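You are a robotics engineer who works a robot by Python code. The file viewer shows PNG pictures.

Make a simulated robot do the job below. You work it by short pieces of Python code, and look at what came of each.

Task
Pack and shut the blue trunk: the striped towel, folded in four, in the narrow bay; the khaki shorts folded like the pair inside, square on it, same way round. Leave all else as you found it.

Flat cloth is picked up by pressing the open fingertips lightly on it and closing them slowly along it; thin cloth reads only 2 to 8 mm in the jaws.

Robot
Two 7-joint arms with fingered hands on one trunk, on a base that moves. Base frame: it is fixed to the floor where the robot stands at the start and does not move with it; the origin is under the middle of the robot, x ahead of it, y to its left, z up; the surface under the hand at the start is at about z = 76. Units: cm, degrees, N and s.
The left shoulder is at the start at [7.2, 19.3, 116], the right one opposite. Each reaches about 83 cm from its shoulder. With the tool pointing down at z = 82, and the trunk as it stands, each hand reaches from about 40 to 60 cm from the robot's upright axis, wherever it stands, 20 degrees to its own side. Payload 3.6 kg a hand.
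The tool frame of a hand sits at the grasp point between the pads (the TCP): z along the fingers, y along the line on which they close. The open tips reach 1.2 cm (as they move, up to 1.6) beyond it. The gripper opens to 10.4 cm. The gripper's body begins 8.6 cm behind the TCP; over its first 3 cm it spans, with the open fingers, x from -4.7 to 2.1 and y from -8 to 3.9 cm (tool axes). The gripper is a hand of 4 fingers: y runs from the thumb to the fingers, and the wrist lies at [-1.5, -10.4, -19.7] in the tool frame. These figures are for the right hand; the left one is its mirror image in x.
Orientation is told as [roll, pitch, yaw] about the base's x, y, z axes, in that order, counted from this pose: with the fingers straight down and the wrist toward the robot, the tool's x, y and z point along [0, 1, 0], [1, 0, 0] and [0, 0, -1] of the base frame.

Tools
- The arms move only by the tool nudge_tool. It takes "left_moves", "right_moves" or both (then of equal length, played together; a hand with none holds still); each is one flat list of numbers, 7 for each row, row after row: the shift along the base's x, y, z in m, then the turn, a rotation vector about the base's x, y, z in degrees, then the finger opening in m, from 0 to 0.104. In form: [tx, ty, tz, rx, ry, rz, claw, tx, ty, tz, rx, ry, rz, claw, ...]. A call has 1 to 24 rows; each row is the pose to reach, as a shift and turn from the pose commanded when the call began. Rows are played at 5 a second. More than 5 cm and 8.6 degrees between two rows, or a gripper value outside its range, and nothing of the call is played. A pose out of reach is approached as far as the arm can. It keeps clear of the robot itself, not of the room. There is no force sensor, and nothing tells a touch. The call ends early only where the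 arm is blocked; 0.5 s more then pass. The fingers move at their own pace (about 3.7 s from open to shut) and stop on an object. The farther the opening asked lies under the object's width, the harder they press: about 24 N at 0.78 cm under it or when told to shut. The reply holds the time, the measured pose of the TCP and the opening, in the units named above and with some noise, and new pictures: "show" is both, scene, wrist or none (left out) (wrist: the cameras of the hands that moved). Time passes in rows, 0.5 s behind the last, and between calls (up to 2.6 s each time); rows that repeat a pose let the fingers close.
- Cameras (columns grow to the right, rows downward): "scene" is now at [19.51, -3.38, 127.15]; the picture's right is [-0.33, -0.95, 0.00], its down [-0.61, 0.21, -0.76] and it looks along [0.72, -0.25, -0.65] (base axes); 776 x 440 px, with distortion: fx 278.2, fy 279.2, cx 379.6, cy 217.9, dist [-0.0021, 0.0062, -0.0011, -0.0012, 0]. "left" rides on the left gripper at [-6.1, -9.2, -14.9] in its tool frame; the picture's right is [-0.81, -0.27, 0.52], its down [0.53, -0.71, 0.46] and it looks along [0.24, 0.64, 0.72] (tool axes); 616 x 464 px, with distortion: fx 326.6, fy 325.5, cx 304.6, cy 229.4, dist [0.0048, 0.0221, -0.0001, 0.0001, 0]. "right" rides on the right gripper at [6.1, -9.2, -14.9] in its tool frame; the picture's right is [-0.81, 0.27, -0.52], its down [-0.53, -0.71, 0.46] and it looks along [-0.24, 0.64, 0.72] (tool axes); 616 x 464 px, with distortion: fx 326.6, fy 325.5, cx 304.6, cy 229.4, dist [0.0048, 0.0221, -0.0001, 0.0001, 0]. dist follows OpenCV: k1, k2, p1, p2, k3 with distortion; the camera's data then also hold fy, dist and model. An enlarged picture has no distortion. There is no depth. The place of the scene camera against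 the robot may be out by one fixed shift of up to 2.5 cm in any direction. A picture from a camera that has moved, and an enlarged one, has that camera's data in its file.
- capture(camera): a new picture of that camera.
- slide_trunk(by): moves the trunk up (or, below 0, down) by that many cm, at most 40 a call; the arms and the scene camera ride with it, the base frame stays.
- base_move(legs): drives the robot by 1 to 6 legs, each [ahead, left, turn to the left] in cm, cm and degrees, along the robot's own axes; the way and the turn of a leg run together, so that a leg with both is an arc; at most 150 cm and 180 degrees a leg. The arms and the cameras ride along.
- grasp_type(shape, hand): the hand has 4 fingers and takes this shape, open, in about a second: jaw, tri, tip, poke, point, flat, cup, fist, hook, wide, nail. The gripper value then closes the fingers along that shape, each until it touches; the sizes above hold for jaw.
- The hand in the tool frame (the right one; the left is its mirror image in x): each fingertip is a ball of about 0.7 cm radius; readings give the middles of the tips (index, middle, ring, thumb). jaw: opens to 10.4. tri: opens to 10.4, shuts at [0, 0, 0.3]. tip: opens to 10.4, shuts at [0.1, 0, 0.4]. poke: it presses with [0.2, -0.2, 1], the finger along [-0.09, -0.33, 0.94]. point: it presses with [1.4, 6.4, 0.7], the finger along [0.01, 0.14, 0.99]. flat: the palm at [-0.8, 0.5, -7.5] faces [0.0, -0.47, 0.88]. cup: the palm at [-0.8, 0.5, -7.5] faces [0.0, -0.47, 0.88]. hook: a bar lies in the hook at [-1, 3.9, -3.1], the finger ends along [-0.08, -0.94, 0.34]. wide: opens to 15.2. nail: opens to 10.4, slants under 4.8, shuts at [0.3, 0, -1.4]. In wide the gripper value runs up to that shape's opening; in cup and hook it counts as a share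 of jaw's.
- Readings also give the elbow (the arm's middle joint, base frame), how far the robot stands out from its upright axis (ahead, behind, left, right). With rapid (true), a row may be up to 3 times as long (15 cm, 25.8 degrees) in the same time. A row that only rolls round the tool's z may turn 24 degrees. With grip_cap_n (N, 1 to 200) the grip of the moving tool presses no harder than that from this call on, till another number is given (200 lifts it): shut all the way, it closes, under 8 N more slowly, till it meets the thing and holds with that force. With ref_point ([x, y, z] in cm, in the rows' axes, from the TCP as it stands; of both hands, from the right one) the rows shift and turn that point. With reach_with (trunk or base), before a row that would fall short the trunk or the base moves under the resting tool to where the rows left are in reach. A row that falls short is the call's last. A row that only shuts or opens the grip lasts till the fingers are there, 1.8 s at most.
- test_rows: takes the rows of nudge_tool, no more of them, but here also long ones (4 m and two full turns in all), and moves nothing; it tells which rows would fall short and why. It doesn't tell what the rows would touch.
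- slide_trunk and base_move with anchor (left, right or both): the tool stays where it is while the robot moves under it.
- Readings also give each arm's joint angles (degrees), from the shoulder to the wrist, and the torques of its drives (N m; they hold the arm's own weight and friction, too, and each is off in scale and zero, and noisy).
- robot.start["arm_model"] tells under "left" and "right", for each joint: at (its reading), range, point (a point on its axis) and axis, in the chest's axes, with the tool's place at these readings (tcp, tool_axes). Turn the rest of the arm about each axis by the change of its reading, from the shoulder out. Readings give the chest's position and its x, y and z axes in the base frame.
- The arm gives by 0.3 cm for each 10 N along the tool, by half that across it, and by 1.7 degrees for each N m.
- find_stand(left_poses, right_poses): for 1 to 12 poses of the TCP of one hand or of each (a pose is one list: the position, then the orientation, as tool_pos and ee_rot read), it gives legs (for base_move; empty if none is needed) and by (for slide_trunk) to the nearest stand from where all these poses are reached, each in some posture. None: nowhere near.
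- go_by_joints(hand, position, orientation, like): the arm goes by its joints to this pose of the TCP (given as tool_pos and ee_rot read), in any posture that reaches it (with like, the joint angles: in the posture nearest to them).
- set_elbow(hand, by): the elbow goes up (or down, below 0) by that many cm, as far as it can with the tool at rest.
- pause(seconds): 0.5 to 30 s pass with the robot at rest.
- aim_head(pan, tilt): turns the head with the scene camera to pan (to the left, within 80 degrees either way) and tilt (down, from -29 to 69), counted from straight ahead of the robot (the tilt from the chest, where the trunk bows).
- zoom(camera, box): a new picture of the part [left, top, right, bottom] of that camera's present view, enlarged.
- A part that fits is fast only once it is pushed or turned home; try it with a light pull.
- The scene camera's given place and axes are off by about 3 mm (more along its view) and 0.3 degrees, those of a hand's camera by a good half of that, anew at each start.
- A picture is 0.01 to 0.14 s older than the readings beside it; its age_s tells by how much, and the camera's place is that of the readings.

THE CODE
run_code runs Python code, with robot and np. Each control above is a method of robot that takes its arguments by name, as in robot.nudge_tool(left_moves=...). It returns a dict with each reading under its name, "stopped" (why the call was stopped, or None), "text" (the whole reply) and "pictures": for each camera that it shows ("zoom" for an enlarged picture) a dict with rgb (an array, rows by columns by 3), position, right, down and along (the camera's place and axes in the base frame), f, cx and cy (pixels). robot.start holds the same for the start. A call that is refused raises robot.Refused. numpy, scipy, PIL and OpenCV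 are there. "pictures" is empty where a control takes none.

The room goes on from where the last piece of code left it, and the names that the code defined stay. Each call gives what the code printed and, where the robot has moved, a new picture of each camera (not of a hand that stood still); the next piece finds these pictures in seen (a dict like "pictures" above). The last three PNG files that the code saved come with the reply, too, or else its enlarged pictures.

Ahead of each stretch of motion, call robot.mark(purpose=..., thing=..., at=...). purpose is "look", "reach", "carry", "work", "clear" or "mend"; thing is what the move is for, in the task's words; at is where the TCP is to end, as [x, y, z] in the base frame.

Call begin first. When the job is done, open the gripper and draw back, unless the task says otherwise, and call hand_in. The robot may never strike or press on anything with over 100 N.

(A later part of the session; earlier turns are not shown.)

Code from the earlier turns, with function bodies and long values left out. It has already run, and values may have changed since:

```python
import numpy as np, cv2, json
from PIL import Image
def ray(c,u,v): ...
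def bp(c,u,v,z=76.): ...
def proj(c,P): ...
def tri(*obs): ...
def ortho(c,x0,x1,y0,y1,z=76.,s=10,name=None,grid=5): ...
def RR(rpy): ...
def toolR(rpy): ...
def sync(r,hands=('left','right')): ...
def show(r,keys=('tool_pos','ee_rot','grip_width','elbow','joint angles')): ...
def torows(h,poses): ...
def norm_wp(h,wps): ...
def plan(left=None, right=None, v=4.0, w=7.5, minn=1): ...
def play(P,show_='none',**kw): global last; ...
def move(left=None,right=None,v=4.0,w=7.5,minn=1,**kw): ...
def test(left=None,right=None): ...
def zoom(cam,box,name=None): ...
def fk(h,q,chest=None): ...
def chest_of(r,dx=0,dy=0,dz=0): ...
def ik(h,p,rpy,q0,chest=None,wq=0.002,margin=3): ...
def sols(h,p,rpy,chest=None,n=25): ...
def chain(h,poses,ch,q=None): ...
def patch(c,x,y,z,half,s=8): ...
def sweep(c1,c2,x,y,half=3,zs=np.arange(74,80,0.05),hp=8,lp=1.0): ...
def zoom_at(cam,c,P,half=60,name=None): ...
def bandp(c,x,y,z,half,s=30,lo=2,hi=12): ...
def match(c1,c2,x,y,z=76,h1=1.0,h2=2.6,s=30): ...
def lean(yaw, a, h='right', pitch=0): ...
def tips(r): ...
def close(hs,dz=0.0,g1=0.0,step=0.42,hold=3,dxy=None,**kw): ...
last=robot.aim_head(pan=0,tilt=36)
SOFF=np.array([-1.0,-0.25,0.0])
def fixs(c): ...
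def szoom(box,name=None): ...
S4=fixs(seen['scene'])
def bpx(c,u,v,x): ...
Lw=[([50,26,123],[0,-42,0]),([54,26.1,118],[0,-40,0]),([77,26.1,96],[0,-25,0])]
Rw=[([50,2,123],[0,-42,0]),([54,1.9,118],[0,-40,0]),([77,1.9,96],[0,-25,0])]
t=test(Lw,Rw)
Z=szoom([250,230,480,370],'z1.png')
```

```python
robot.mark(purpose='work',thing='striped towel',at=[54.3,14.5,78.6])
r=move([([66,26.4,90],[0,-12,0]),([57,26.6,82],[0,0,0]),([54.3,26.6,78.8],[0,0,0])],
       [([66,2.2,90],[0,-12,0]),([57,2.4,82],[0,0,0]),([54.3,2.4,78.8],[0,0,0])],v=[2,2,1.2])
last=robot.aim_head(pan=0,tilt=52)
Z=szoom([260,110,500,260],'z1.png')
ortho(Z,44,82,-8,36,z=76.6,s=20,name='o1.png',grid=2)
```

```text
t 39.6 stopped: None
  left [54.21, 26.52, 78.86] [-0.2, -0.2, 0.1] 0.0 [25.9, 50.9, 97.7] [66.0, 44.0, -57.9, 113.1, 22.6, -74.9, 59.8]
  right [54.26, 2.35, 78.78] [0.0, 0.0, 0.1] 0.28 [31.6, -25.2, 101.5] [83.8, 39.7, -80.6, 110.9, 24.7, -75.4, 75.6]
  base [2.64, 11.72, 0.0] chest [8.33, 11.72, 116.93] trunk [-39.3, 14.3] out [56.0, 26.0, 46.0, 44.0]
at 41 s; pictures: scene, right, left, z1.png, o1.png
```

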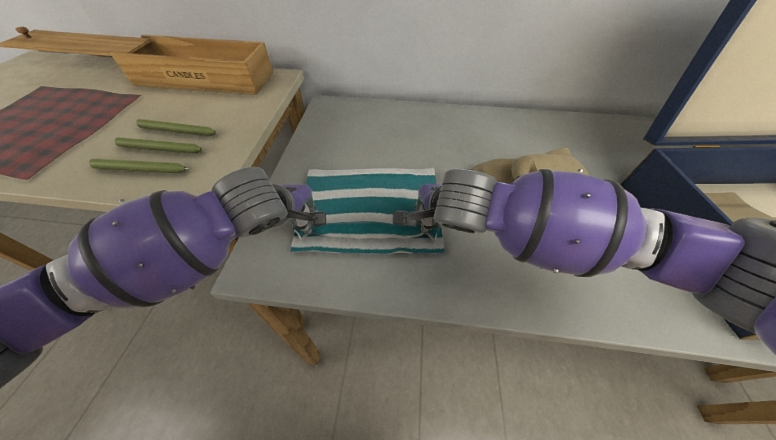

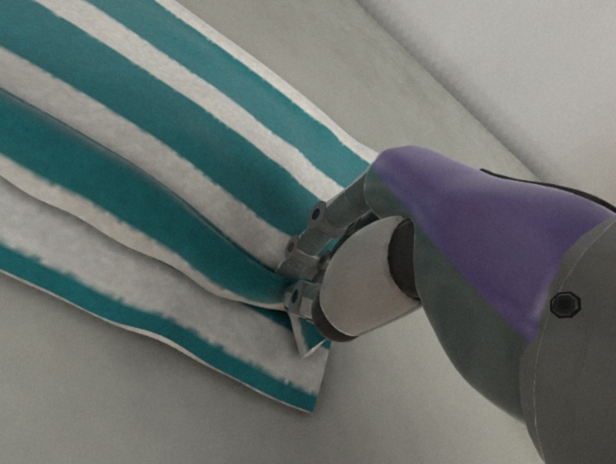

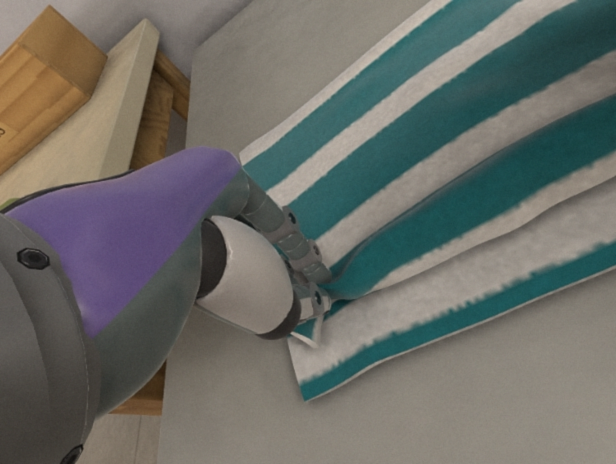

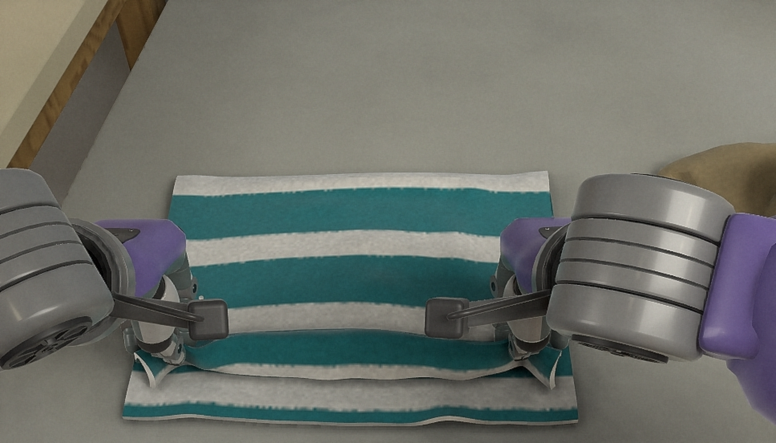

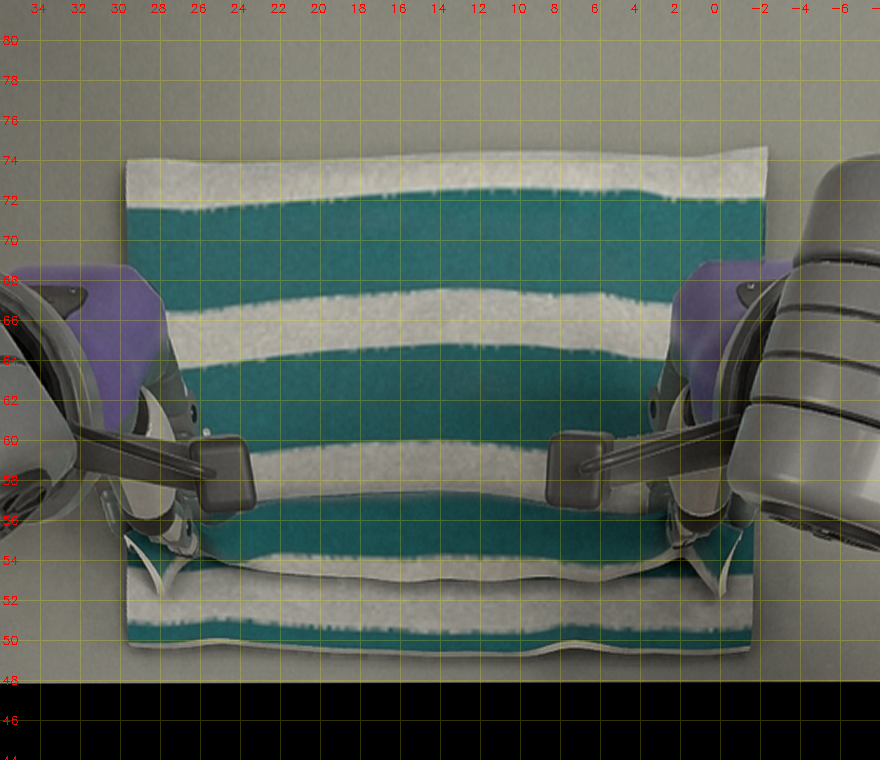

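```python
robot.mark(purpose='work',thing='striped towel',at=[51.8,14.5,77.9])
r=play(plan([([54.0,26.6,77.9],None,0),([51.8,26.6,77.9],None,4.4),([51.8,26.6,77.9],None,4.4)],
            [([54.0,2.4,77.9],None,0),([51.8,2.4,77.9],None,4.4),([51.8,2.4,77.9],None,4.4)],v=[0.5,0.25,1]));show(r)
robot.mark(purpose='clear',thing='striped towel',at=[51,14.5,86])
r=move([([51.5,26.6,81],None,4.4),([50,29,87],None,4.4)],[([51.5,2.4,81],None,4.4),([50,0,87],None,4.4)],v=[1.2,3])
Z=szoom([260,130,500,270],'z1.png')
```

```text
t 43.7 stopped: None
  left [51.84, 26.58, 77.96] [-0.1, -0.3, 0.2] 4.79 [24.4, 51.6, 97.2] [62.6, 45.7, -58.2, 117.1, 19.7, -75.4, 62.1]
  right [51.81, 2.38, 77.92] [0.0, -0.1, 0.0] 4.59 [30.6, -25.8, 100.7] [81.0, 41.0, -81.2, 115.1, 21.4, -77.2, 78.0]
  base [2.64, 11.72, 0.0] chest [8.35, 11.72, 116.93] trunk [-39.3, 14.3] out [56.0, 26.0, 47.0, 44.0]
t 45.4 stopped: None
  left [49.99, 28.99, 87.0] [-0.2, -0.2, 0.1] 4.42 [24.5, 54.7, 101.5] [68.7, 53.5, -52.0, 129.7, 32.4, -85.1, 61.4]
  right [49.92, -0.06, 87.02] [0.0, 0.0, 0.0] 4.34 [30.2, -29.0, 105.1] [88.5, 48.4, -75.4, 128.7, 33.2, -86.4, 76.2]
  base [2.63, 11.72, 0.0] chest [8.35, 11.72, 116.92] trunk [-39.3, 14.3] out [54.0, 26.0, 50.0, 48.0]
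at 45 s; pictures: scene, right, left, z1.png
```

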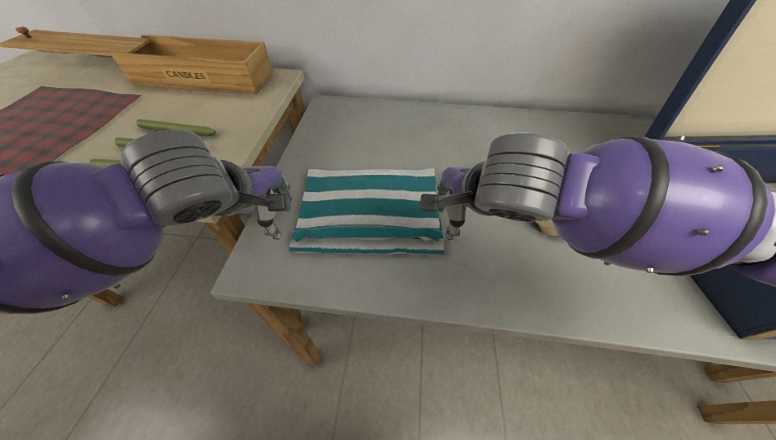

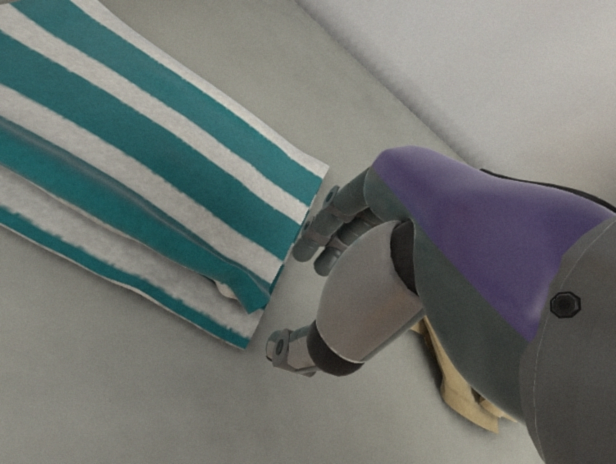

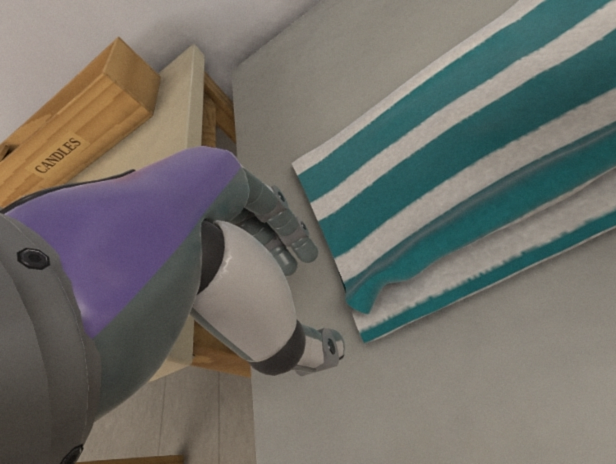

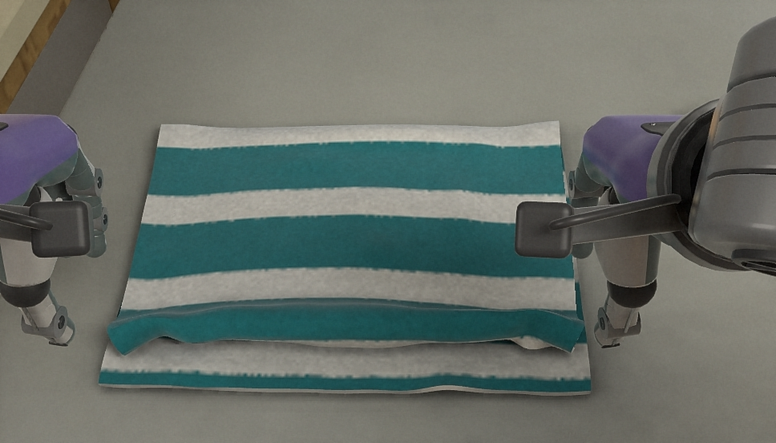

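```python
L5=seen['left'];R5=seen['right']
A=zoom('left',[320,220,480,350],'z1.png'); B=zoom('right',[150,220,310,350],'z2.png')
ortho(Z,44,82,-8,36,z=76.6,s=20,name='o1.png',grid=2)
for y in (27,22,14,6,1):
    print(y,[(x,sweep(L5,R5,x,y,half=0.8,zs=np.arange(75.5,80,.1))) for x in (52,53,54,55,56,57,58.5,60)])
```

```text
27 [(52, (75.5, 0.0)), (53, (75.5, 0.0)), (54, (75.5, 0.0)), (55, (75.5, 0.0)), (56, (75.5, 0.0)), (57, (75.5, 0.0)), (58.5, (75.5, 0.0)), (60, (75.8, 0.05))]
22 [(52, (75.5, 0.0)), (53, (75.5, 0.0)), (54, (77.0, 0.0)), (55, (77.1, 0.5)), (56, (76.7, 0.76)), (57, (75.6, 0.98)), (58.5, (77.0, 1.0)), (60, (75.9, 0.99))]
14 [(52, (76.0, 1.0)), (53, (76.9, 0.99)), (54, (75.5, 0.99)), (55, (78.4, 0.98)), (56, (76.7, 0.99)), (57, (76.7, 1.0)), (58.5, (76.8, 0.99)), (60, (76.5, 0.99))]
6 [(52, (75.5, 0.0)), (53, (75.5, 0.0)), (54, (75.5, 0.0)), (55, (76.1, 0.53)), (56, (76.0, 0.53)), (57, (75.5, 0.71)), (58.5, (76.4, 0.99)), (60, (75.5, 0.97))]
1 [(52, (75.5, 0.0)), (53, (75.5, 0.0)), (54, (75.5, 0.0)), (55, (75.5, 0.0)), (56, (75.5, 0.0)), (57, (75.5, 0.0)), (58.5, (75.5, 0.0)), (60, (75.5, 0.0))]
at 45 s; pictures: z1.png, z2.png, o1.png
```

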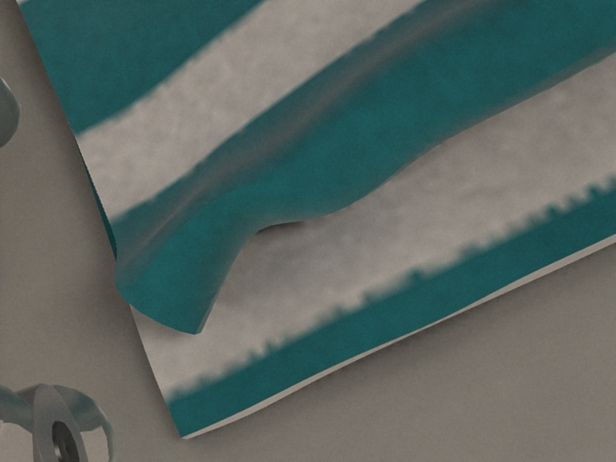

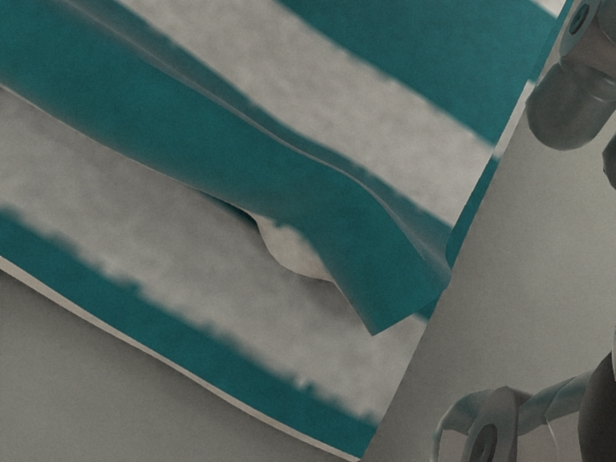

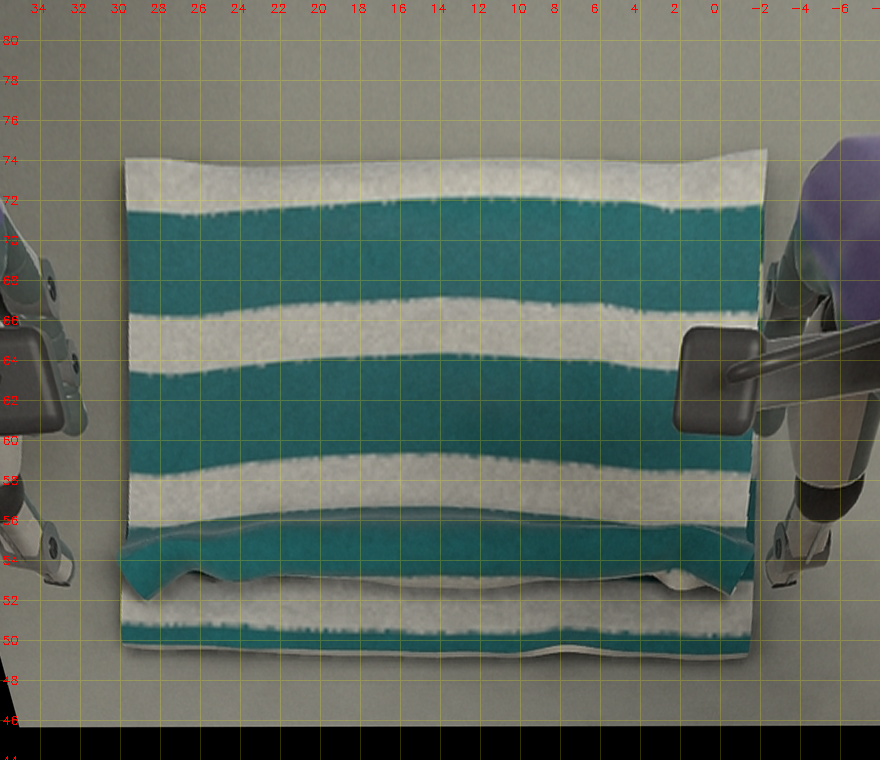

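```python
print('L lower corner',tri((A,182,437),(Z,99,384)))
print('R lower corner',tri((B,359,460),(Z,591,391)))
print('L tip',tri((A,198,333),(Z,124,355)),'L top',tri((A,116,280),(Z,108,327)))
print('R tip',tri((B,373,335),(Z,571,353)),'R top',tri((B,449,280),(Z,586,323)))
print('R hem',tri((B,258,216),(Z,512,339)))
test([([54,25,77.9],[0,0,0]),([53,25,80.5],[0,25,0])],[([54,3.5,77.9],[0,0,0]),([53,3.5,80.5],[0,25,0])])
```

```text
L lower corner (array([49.95, 30.05, 76.28]), [0.09, 0.09])
R lower corner (array([48.99, -1.29, 77.2 ]), [0.03, 0.03])
L tip (array([51.52, 28.5 , 77.24]), [0.09, 0.09]) L top (array([53.33, 29.68, 77.84]), [0.03, 0.03])
R tip (array([51.18, -0.18, 78.18]), [0.05, 0.05]) R top (array([52.66, -1.06, 79.33]), [0.02, 0.02])
R hem (array([52.75,  3.24, 77.34]), [0.12, 0.12])
every row is in reach
left fingertips at the last pose, as now bent (base frame): [[55.4, 24.4, 78.9], [55.4, 26.1, 78.9], [55.6, 27.8, 79.3], [50.1, 25.1, 81.5]]
right fingertips at the last pose, as now bent (base frame): [[55.5, 4.0, 78.9], [55.5, 2.3, 78.9], [55.6, 0.6, 79.3], [50.1, 3.4, 81.5]]
at 45 s; pictures: scene
```

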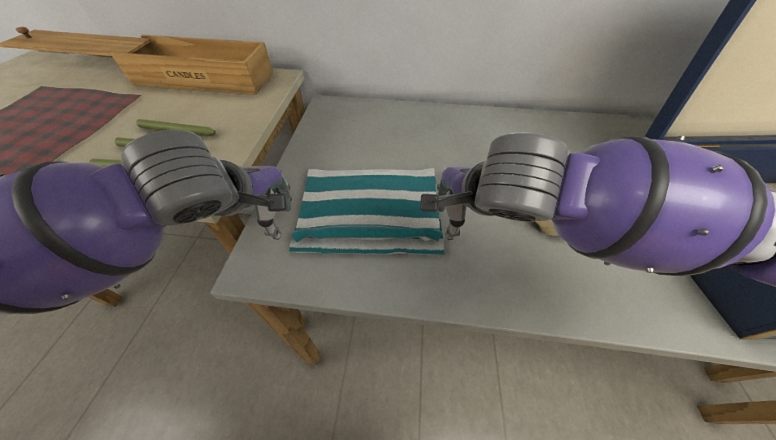

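```python
robot.mark(purpose='mend',thing='striped towel',at=[54.1,14.3,77.8])
r=move([([54.1,25.3,80.5],None,3.7),([54.1,25.3,77.78],None,3.7)],[([54.1,3.4,80.5],None,3.7),([54.1,3.4,77.78],None,3.7)],v=[2.5,0.9])
r=close(['left','right'],hold=2)
r=move([([53.0,25.4,81],[0,20,0])],[([53.0,3.3,81],[0,20,0])],v=0.8,w=5)
Z=szoom([260,130,500,270],'z1.png')
```

```text
t 47.6 stopped: None
  left [54.12, 25.31, 77.84] [-0.1, -0.2, 0.1] 3.56 [26.2, 50.0, 96.9] [65.9, 41.9, -59.4, 111.9, 20.5, -75.0, 60.9]
  right [54.12, 3.35, 77.8] [0.0, 0.0, 0.0] 3.78 [31.7, -24.3, 100.6] [82.4, 37.8, -80.5, 109.6, 22.9, -75.8, 76.0]
  base [2.64, 11.72, 0.0] chest [8.35, 11.72, 116.89] trunk [-39.3, 14.3] out [57.0, 26.0, 46.0, 43.0]
t 51.0 stopped: None
  left [54.09, 25.28, 77.83] [-0.2, -0.2, 0.1] 0.7 [26.2, 50.0, 96.9] [65.9, 41.9, -59.4, 112.0, 20.5, -75.1, 60.9]
  right [54.12, 3.35, 77.79] [0.0, 0.0, 0.0] 0.81 [31.7, -24.3, 100.6] [82.4, 37.8, -80.5, 109.6, 22.9, -75.7, 76.0]
  base [2.64, 11.72, 0.0] chest [8.35, 11.72, 116.89] trunk [-39.3, 14.3] out [56.0, 26.0, 46.0, 43.0]
left [[-0.39, 1.19, 0.39], [1.09, 1.03, 0.31], [2.82, 0.76, 0.14], [-0.12, -0.39, 0.02]] [10.27, 3.48, 4.87, 2.89, -0.41, 0.14, -0.02]
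right [[0.54, 1.19, 0.45], [-1.14, 1.0, 0.35], [-2.8, 0.67, 0.13], [0.1, -0.42, 0.03]] [11.31, 1.66, 5.17, 1.65, -0.2, 0.1, 0.13]
t 52.6 stopped: None
  left [52.97, 25.4, 80.98] [0.3, 20.0, -0.1] 0.59 [30.5, 47.9, 99.2] [75.8, 37.0, -55.8, 102.7, 44.9, -90.4, 50.6]
  right [52.99, 3.27, 81.04] [0.2, 20.0, 0.0] 0.73 [34.5, -22.8, 103.5] [90.2, 34.4, -75.7, 100.8, 51.4, -83.9, 63.8]
  base [2.64, 11.72, 0.0] chest [8.36, 11.71, 116.9] trunk [-39.3, 14.3] out [57.0, 26.0, 44.0, 42.0]
at 53 s; pictures: scene, right, left, z1.png
```

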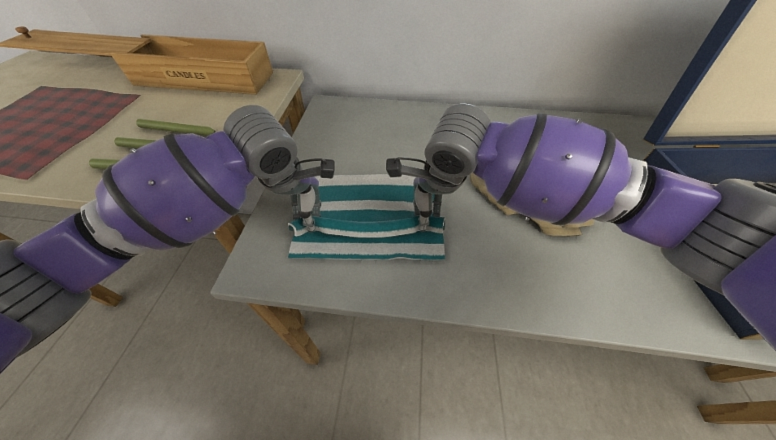

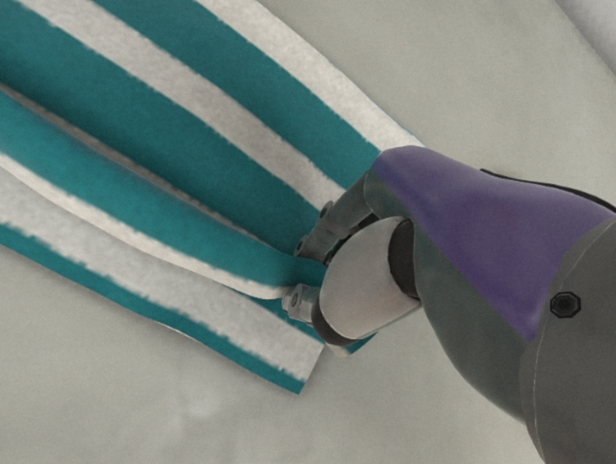

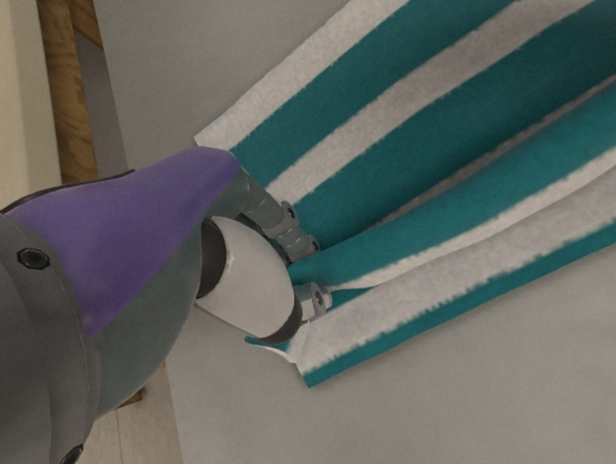

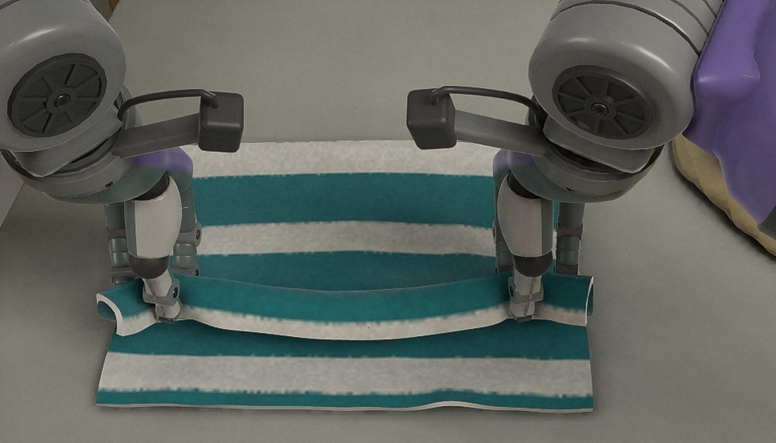

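```python
ortho(Z,44,82,-8,36,z=76.6,s=20,name='o1.png',grid=2)
L6=seen['left'];R6=seen['right']
print(bp(L6,308,387,76.3),bp(R6,301,394,76.3))
```

```text
[48.48331583 30.01611227 76.3       ] [48.03672841 -1.69615997 76.3       ]
at 53 s; pictures: o1.png
```

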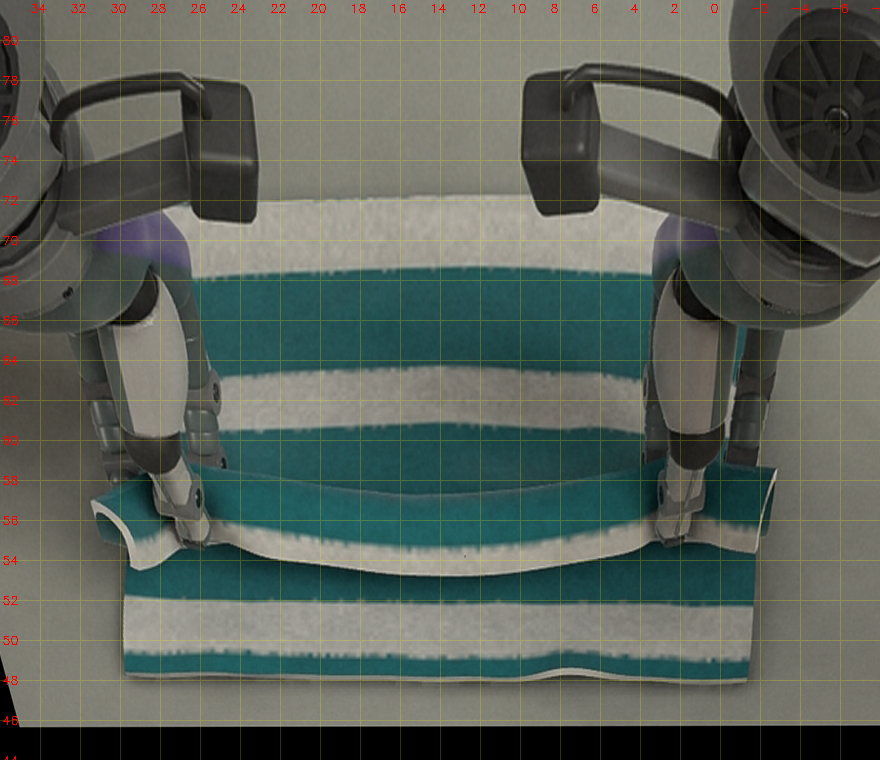

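```python
robot.mark(purpose='clear',thing='striped towel',at=[52,14.3,88])
P=plan([([52.6,25.4,81.3],None,5),([52.3,25.4,82],None,5),([52,27,87],[0,5,-10],5)],[([52.6,3.3,81.3],None,5),([52.3,3.3,82],None,5),([52,1.5,87],[0,5,10],5)],v=[0.1,0.25,2])
for h in P:
    for p in P[h]: p[2]=5.0
r=play(P);show(r)
Z=szoom([260,130,500,270],'z1.png')
ortho(Z,44,82,-8,36,z=76.6,s=20,name='o1.png',grid=2)
```

```text
t 56.5 stopped: None
  left [51.95, 26.99, 86.96] [0.1, 4.9, -10.2] 4.96 [27.1, 53.0, 101.6] [74.3, 48.9, -53.0, 121.1, 42.1, -82.8, 48.0]
  right [51.94, 1.5, 86.98] [0.0, 4.9, 10.2] 5.04 [31.7, -27.9, 105.9] [92.0, 45.7, -75.0, 120.1, 43.4, -79.5, 62.4]
  base [2.63, 11.72, 0.0] chest [8.35, 11.73, 116.94] trunk [-39.3, 14.3] out [56.0, 26.0, 49.0, 46.0]
at 56 s; pictures: scene, right, left, z1.png, o1.png
```

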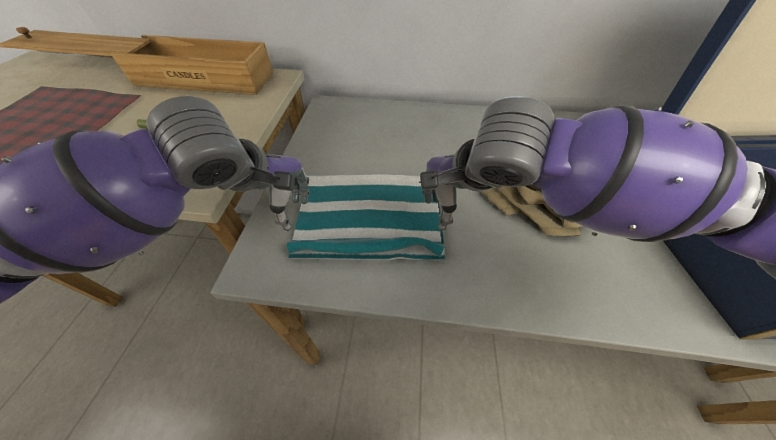

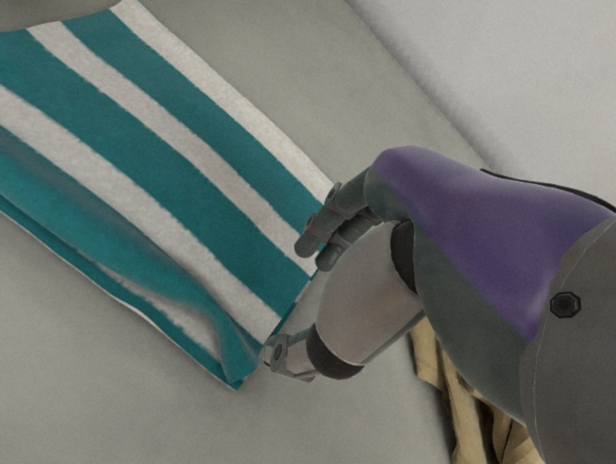

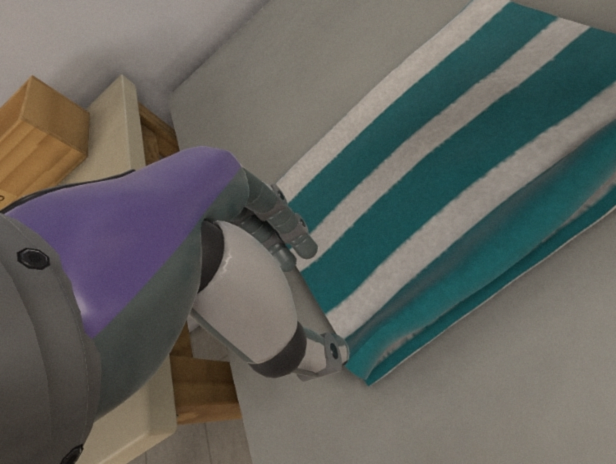

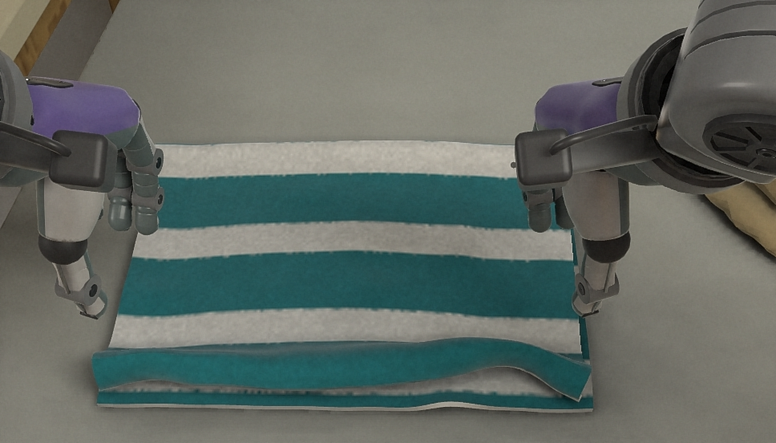

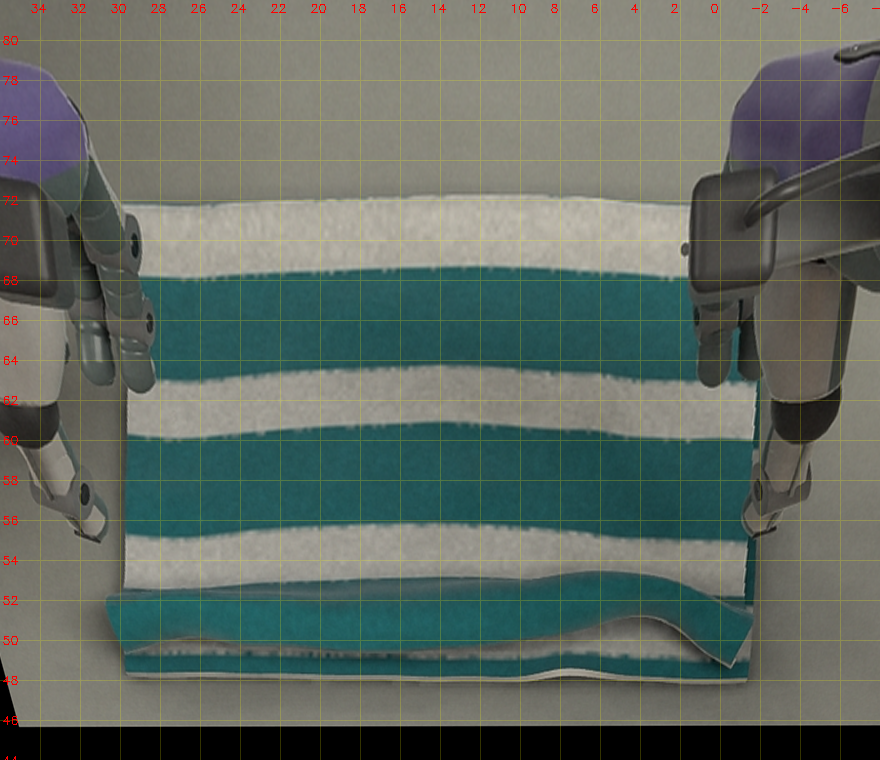

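```python
test([([71,26,77.6],[0,0,0]),([66,26,92],[0,-10,0]),([49,26,103],[0,-25,0]),([47,26,101],[0,-25,0])],[([71,2,77.6],[0,0,0]),([66,2,92],[0,-10,0]),([49,2,103],[0,-25,0]),([47,2,101],[0,-25,0])])
robot.mark(purpose='mend',thing='striped towel',at=[71,14,77.6])
r=move([([70.5,26,82],[0,0,0],3.0)],[([70.5,2,82],[0,0,0],3.0)],v=3.5)
L7=seen['left']
L7=robot.capture(camera='left')['pictures']['left'];R7=robot.capture(camera='right')['pictures']['right']
ims=[ortho(c,62,78,-6,34,z=76.9,s=22,grid=2) for c in (L7,R7)]
Image.fromarray(np.vstack(ims)).save('o1.png')
```

```text
left hand would fall short: row 3, 4 (row 3: joint 4 at its end (1 is at the shoulder); short by 2.8 cm and 2.0 degrees; the last pose is in reach with the trunk moved by 10.0 cm; with reach_with the robot looks for a place from which the rows are in reach)
right hand would fall short: row 3, 4 (row 3: joint 4 at its end (1 is at the shoulder); short by 1.8 cm and 1.0 degrees; the last pose is in reach with the trunk moved by 10.0 cm; with reach_with the robot looks for a place from which the rows are in reach)
left fingertips at the last pose, as now bent (base frame): [[50.1, 25.4, 102.0], [50.1, 27.1, 102.0], [49.9, 28.8, 102.3], [44.1, 26.0, 99.3]]
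right fingertips at the last pose, as now bent (base frame): [[50.1, 2.5, 102.0], [50.1, 0.8, 102.0], [50.0, -0.9, 102.4], [44.1, 2.0, 99.3]]
t 58.2 stopped: None
  left [70.43, 25.99, 82.0] [0.2, 0.2, 0.0] 2.91 [35.1, 42.0, 100.7] [84.0, 24.9, -55.1, 71.6, 32.3, -65.8, 38.8]
  right [70.47, 1.92, 81.97] [0.0, 0.2, -0.1] 2.97 [37.5, -17.5, 104.5] [94.4, 23.8, -74.8, 69.8, 39.3, -61.5, 52.0]
  base [2.64, 11.72, 0.0] chest [8.34, 11.73, 116.97] trunk [-39.3, 14.3] out [74.0, 26.0, 38.0, 37.0]
at 58 s; pictures: scene, right, left, o1.png
```

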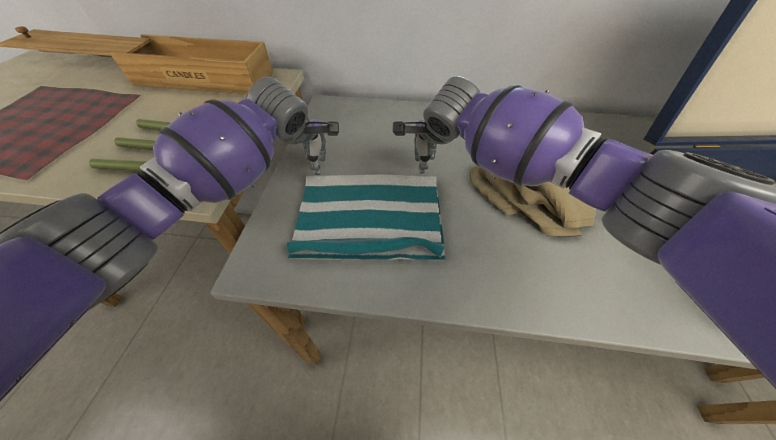

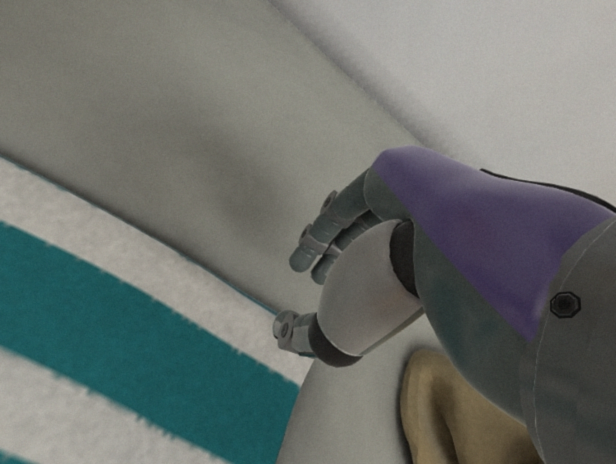

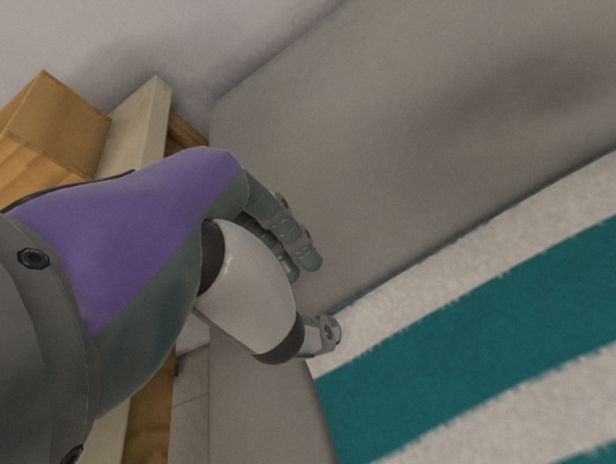

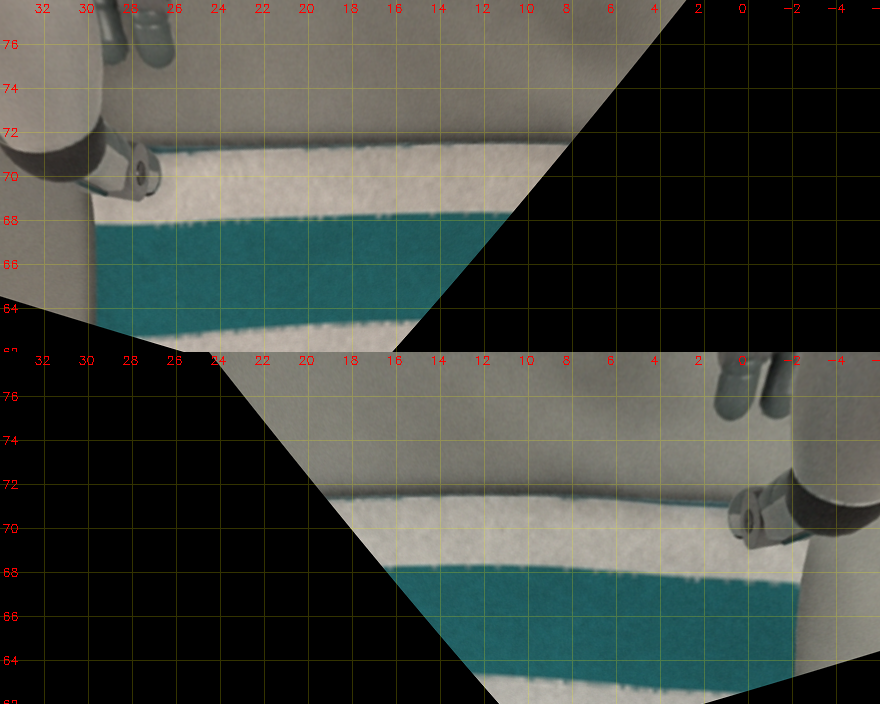

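```python
for x,pi in ((48,-10),(50,-15),(48,0)):
    t=robot.test_rows(left_moves=torows('left',norm_wp('left',[([62,26,95],[0,-10,0]),([x,26,102.5],[0,pi,0])])[1:]),right_moves=torows('right',norm_wp('right',[([62,2,95],[0,-10,0]),([x,2,102.5],[0,pi,0])])[1:])); print(x,pi,t['text'][:300])
r=move([([70.9,26.3,77.7],[0,0,0],3.0)],[([70.8,1.3,77.7],[0,0,0],3.0)],v=1.1)
r=close(['left','right'],dz=-0.15,dxy={'left':[-0.4,0],'right':[-0.4,0]},hold=2)
r=move([([69.5,26.3,81])],[([69.4,1.3,81])],v=1.0)
```

```text
48 -10 every row is in reach
left fingertips at the last pose, as now bent (base frame): [[50.2, 25.4, 102.5], [50.2, 27.1, 102.5], [50.1, 28.8, 102.9], [45.8, 26.0, 101.8]]
right fingertips at the last pose, as now bent (base frame): [[50.1, 2.6, 102.6], [50.2, 0.9, 102.5], [50.2, -0.8, 102.9], [46.2, 1.9
50 -15 every row is in reach
left fingertips at the last pose, as now bent (base frame): [[52.2, 25.4, 102.7], [52.2, 27.1, 102.7], [52.1, 28.8, 103.1], [47.8, 26.0, 101.6]]
right fingertips at the last pose, as now bent (base frame): [[52.1, 2.6, 102.7], [52.2, 0.9, 102.7], [52.1, -0.8, 103.1], [48.2, 1.9
48 0 every row is in reach
left fingertips at the last pose, as now bent (base frame): [[50.2, 25.4, 102.1], [50.2, 27.1, 102.1], [50.2, 28.8, 102.5], [45.7, 26.0, 102.2]]
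right fingertips at the last pose, as now bent (base frame): [[50.1, 2.6, 102.2], [50.2, 0.9, 102.1], [50.2, -0.8, 102.5], [46.1, 1.9
t 59.5 stopped: None
  left [70.85, 26.25, 77.8] [0.2, 0.0, 0.0] 2.94 [34.7, 40.8, 99.4] [81.5, 22.6, -55.5, 64.9, 30.3, -59.2, 37.7]
  right [70.79, 1.28, 77.73] [0.1, 0.0, -0.1] 3.0 [37.0, -16.5, 102.59] [90.9, 21.9, -75.1, 63.7, 37.1, -55.5, 51.0]
  base [2.63, 11.72, 0.0] chest [8.3, 11.74, 116.98] trunk [-39.3, 14.3] out [74.0, 26.0, 37.0, 36.0]
t 63.2 stopped: None
  left [70.51, 26.29, 77.64] [0.2, -0.1, 0.1] 0.08 [34.6, 41.4, 99.4] [81.9, 23.8, -57.4, 66.3, 30.8, -59.0, 39.4]
  right [70.38, 1.37, 77.59] [0.1, -0.1, -0.1] 0.59 [36.8, -16.9, 102.4] [90.5, 22.6, -75.1, 65.4, 36.4, -56.0, 51.9]
  base [2.64, 11.72, 0.0] chest [8.32, 11.74, 116.9] trunk [-39.3, 14.3] out [72.0, 26.0, 37.0, 36.0]
left [[-0.94, 0.77, 0.55], [1.17, 0.68, 0.26], [2.8, 0.17, 0.0], [-0.04, -0.37, 0.14]] [14.63, 1.57, 4.22, 2.72, -0.25, 0.12, -0.06]
right [[0.33, 1.13, 0.28], [-1.1, 0.89, 0.23], [-2.76, 0.46, 0.01], [0.01, -0.43, 0.13]] [15.32, 2.71, 4.7, 0.39, -0.3, -0.13, 0.03]
Traceback (most recent call last):
  File "code3", line 60, in move
    r=play(plan(left,right,v,w,minn),**kw); show(r); return r
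           ~~~~^^^^^^^^^^^^^^^^^^^^^
  File "code3", line 34, in plan
    W={h:norm_wp(h,x) for h,x in (('left',left),('right',right)) if x}
         ~~~~~~~^^^^^
  File "code3", line 28, in norm_wp
    R=cur[1] if w[1] is None else (w[1] if isinstance(w[1],Rot) else RR(w[1]))
                                                                     ~~^^^^^^
  File "code3", line 4, in RR
    def RR(rpy): return Rot.from_euler('xyz',rpy,degrees=True)
                        ~~~~~~~~~~~~~~^^^^^^^^^^^^^^^^^^^^^^^^
ValueError: Expected `angles` to be at most 2-dimensional with width equal to number of axes specified, got () for shape
at 63 s; pictures: scene, right, left
```

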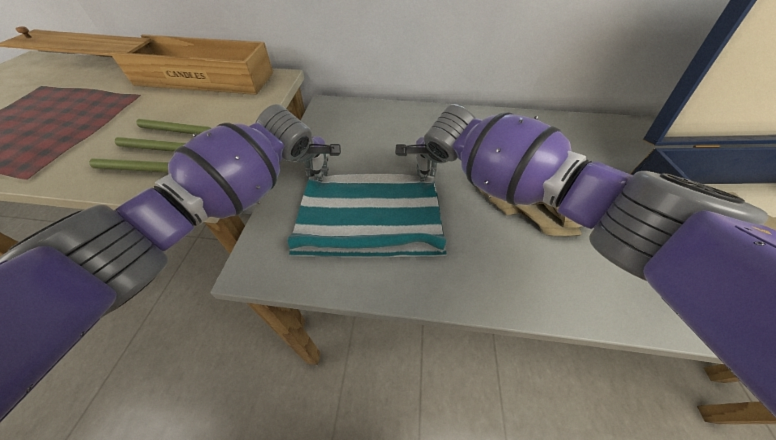

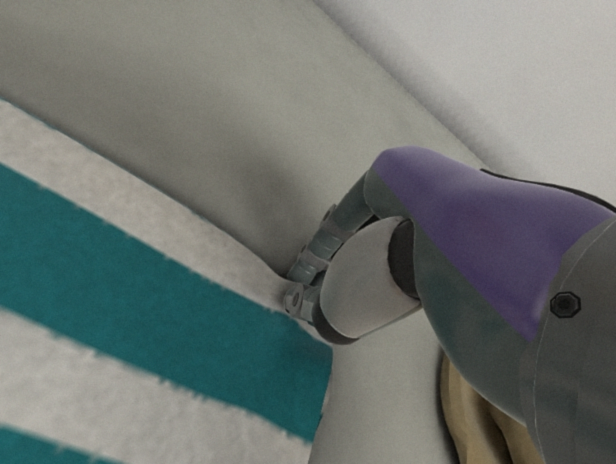

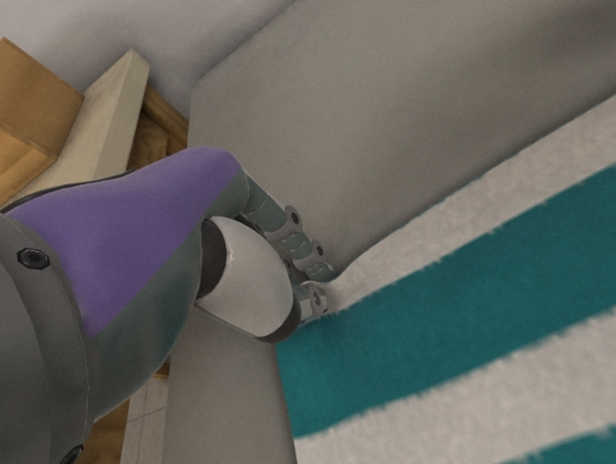

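```python
r=move([([68.5,26.3,83],None)],[([68.4,1.4,83],None)],v=1.2)
```

```text
t 64.7 stopped: None
  left [68.48, 26.33, 83.0] [0.2, -0.1, 0.1] 0.0 [34.1, 43.9, 100.5] [82.8, 28.7, -55.3, 79.8, 32.3, -69.1, 41.9]
  right [68.33, 1.35, 82.97] [0.1, -0.1, -0.1] 0.56 [36.7, -19.8, 104.5] [94.1, 28.3, -74.9, 79.0, 38.5, -65.0, 55.5]
  base [2.64, 11.72, 0.0] chest [8.37, 11.73, 116.86] trunk [-39.3, 14.3] out [70.0, 26.0, 40.0, 39.0]
at 65 s; pictures: scene, right, left
```

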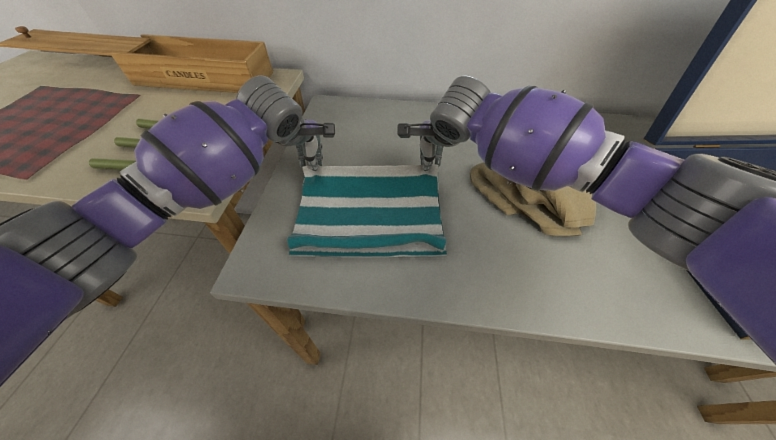

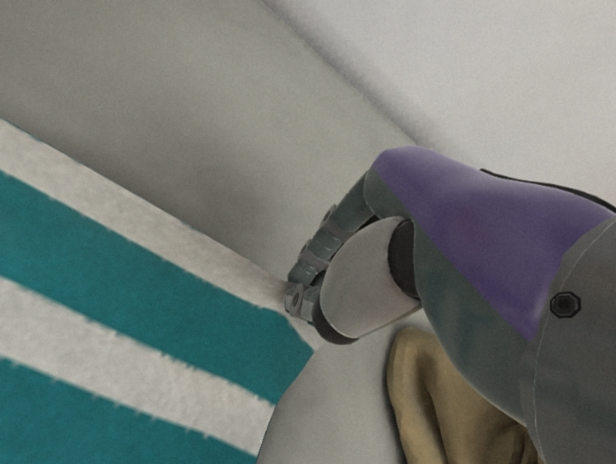

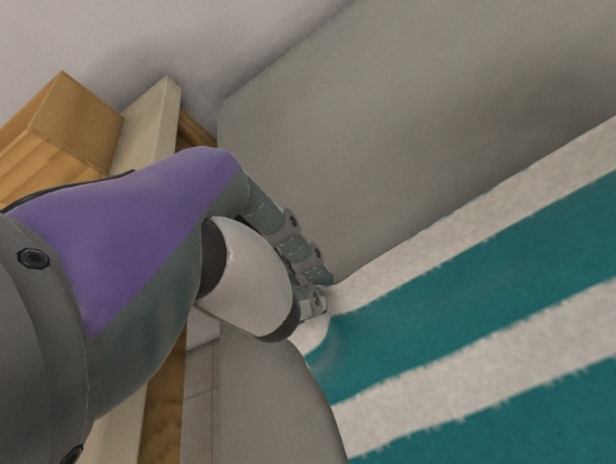

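```python
r=move([([60,26.4,94],[0,-6,0]),([49,26.4,103],[0,-10,0])],[([60,1.4,94],[0,-6,0]),([49,1.4,103],[0,-10,0])],v=[2.6,2.2])
Z=szoom([240,100,520,290],'z1.png')
```

```text
t 67.8 stopped: None
  left [48.97, 26.39, 102.96] [0.0, -10.0, 0.0] 0.0 [30.5, 52.7, 106.5] [88.5, 47.7, -44.8, 140.7, 44.2, -106.5, 65.5]
  right [48.99, 1.32, 102.94] [0.2, -9.9, -0.3] 0.56 [33.8, -27.6, 111.4] [104.5, 44.7, -63.9, 138.9, 46.6, -104.3, 78.8]
  base [2.63, 11.72, 0.0] chest [8.35, 11.72, 116.99] trunk [-39.3, 14.3] out [51.0, 26.0, 48.0, 47.0]
at 68 s; pictures: scene, right, left, z1.png
```

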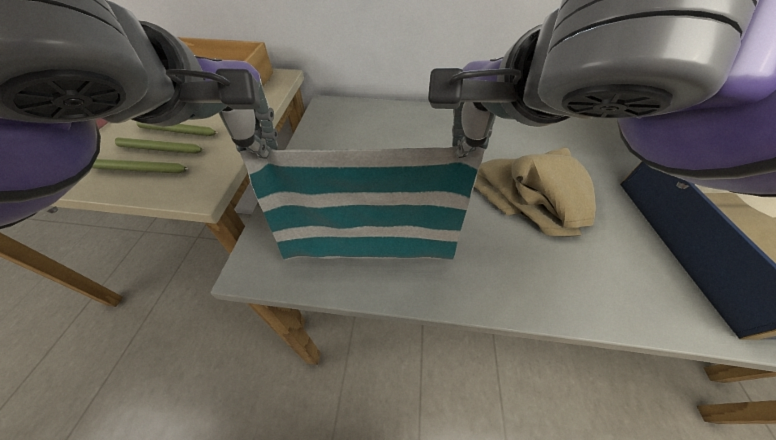

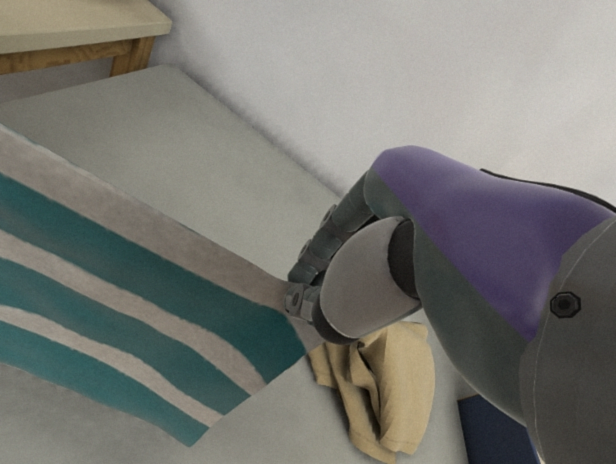

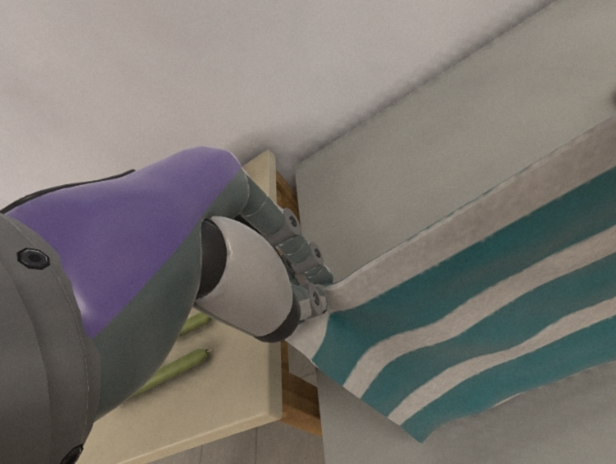

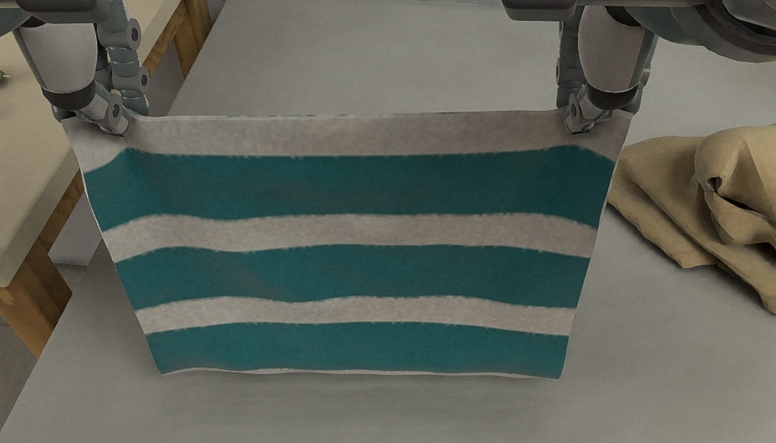

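```python
A=zoom('left',[380,370,500,460],'z1.png'); B=zoom('right',[120,374,240,464],'z2.png'); C=szoom([265,215,475,285],'z3.png')
```

```text
at 71 s; pictures: z1.png, z2.png, z3.png
```

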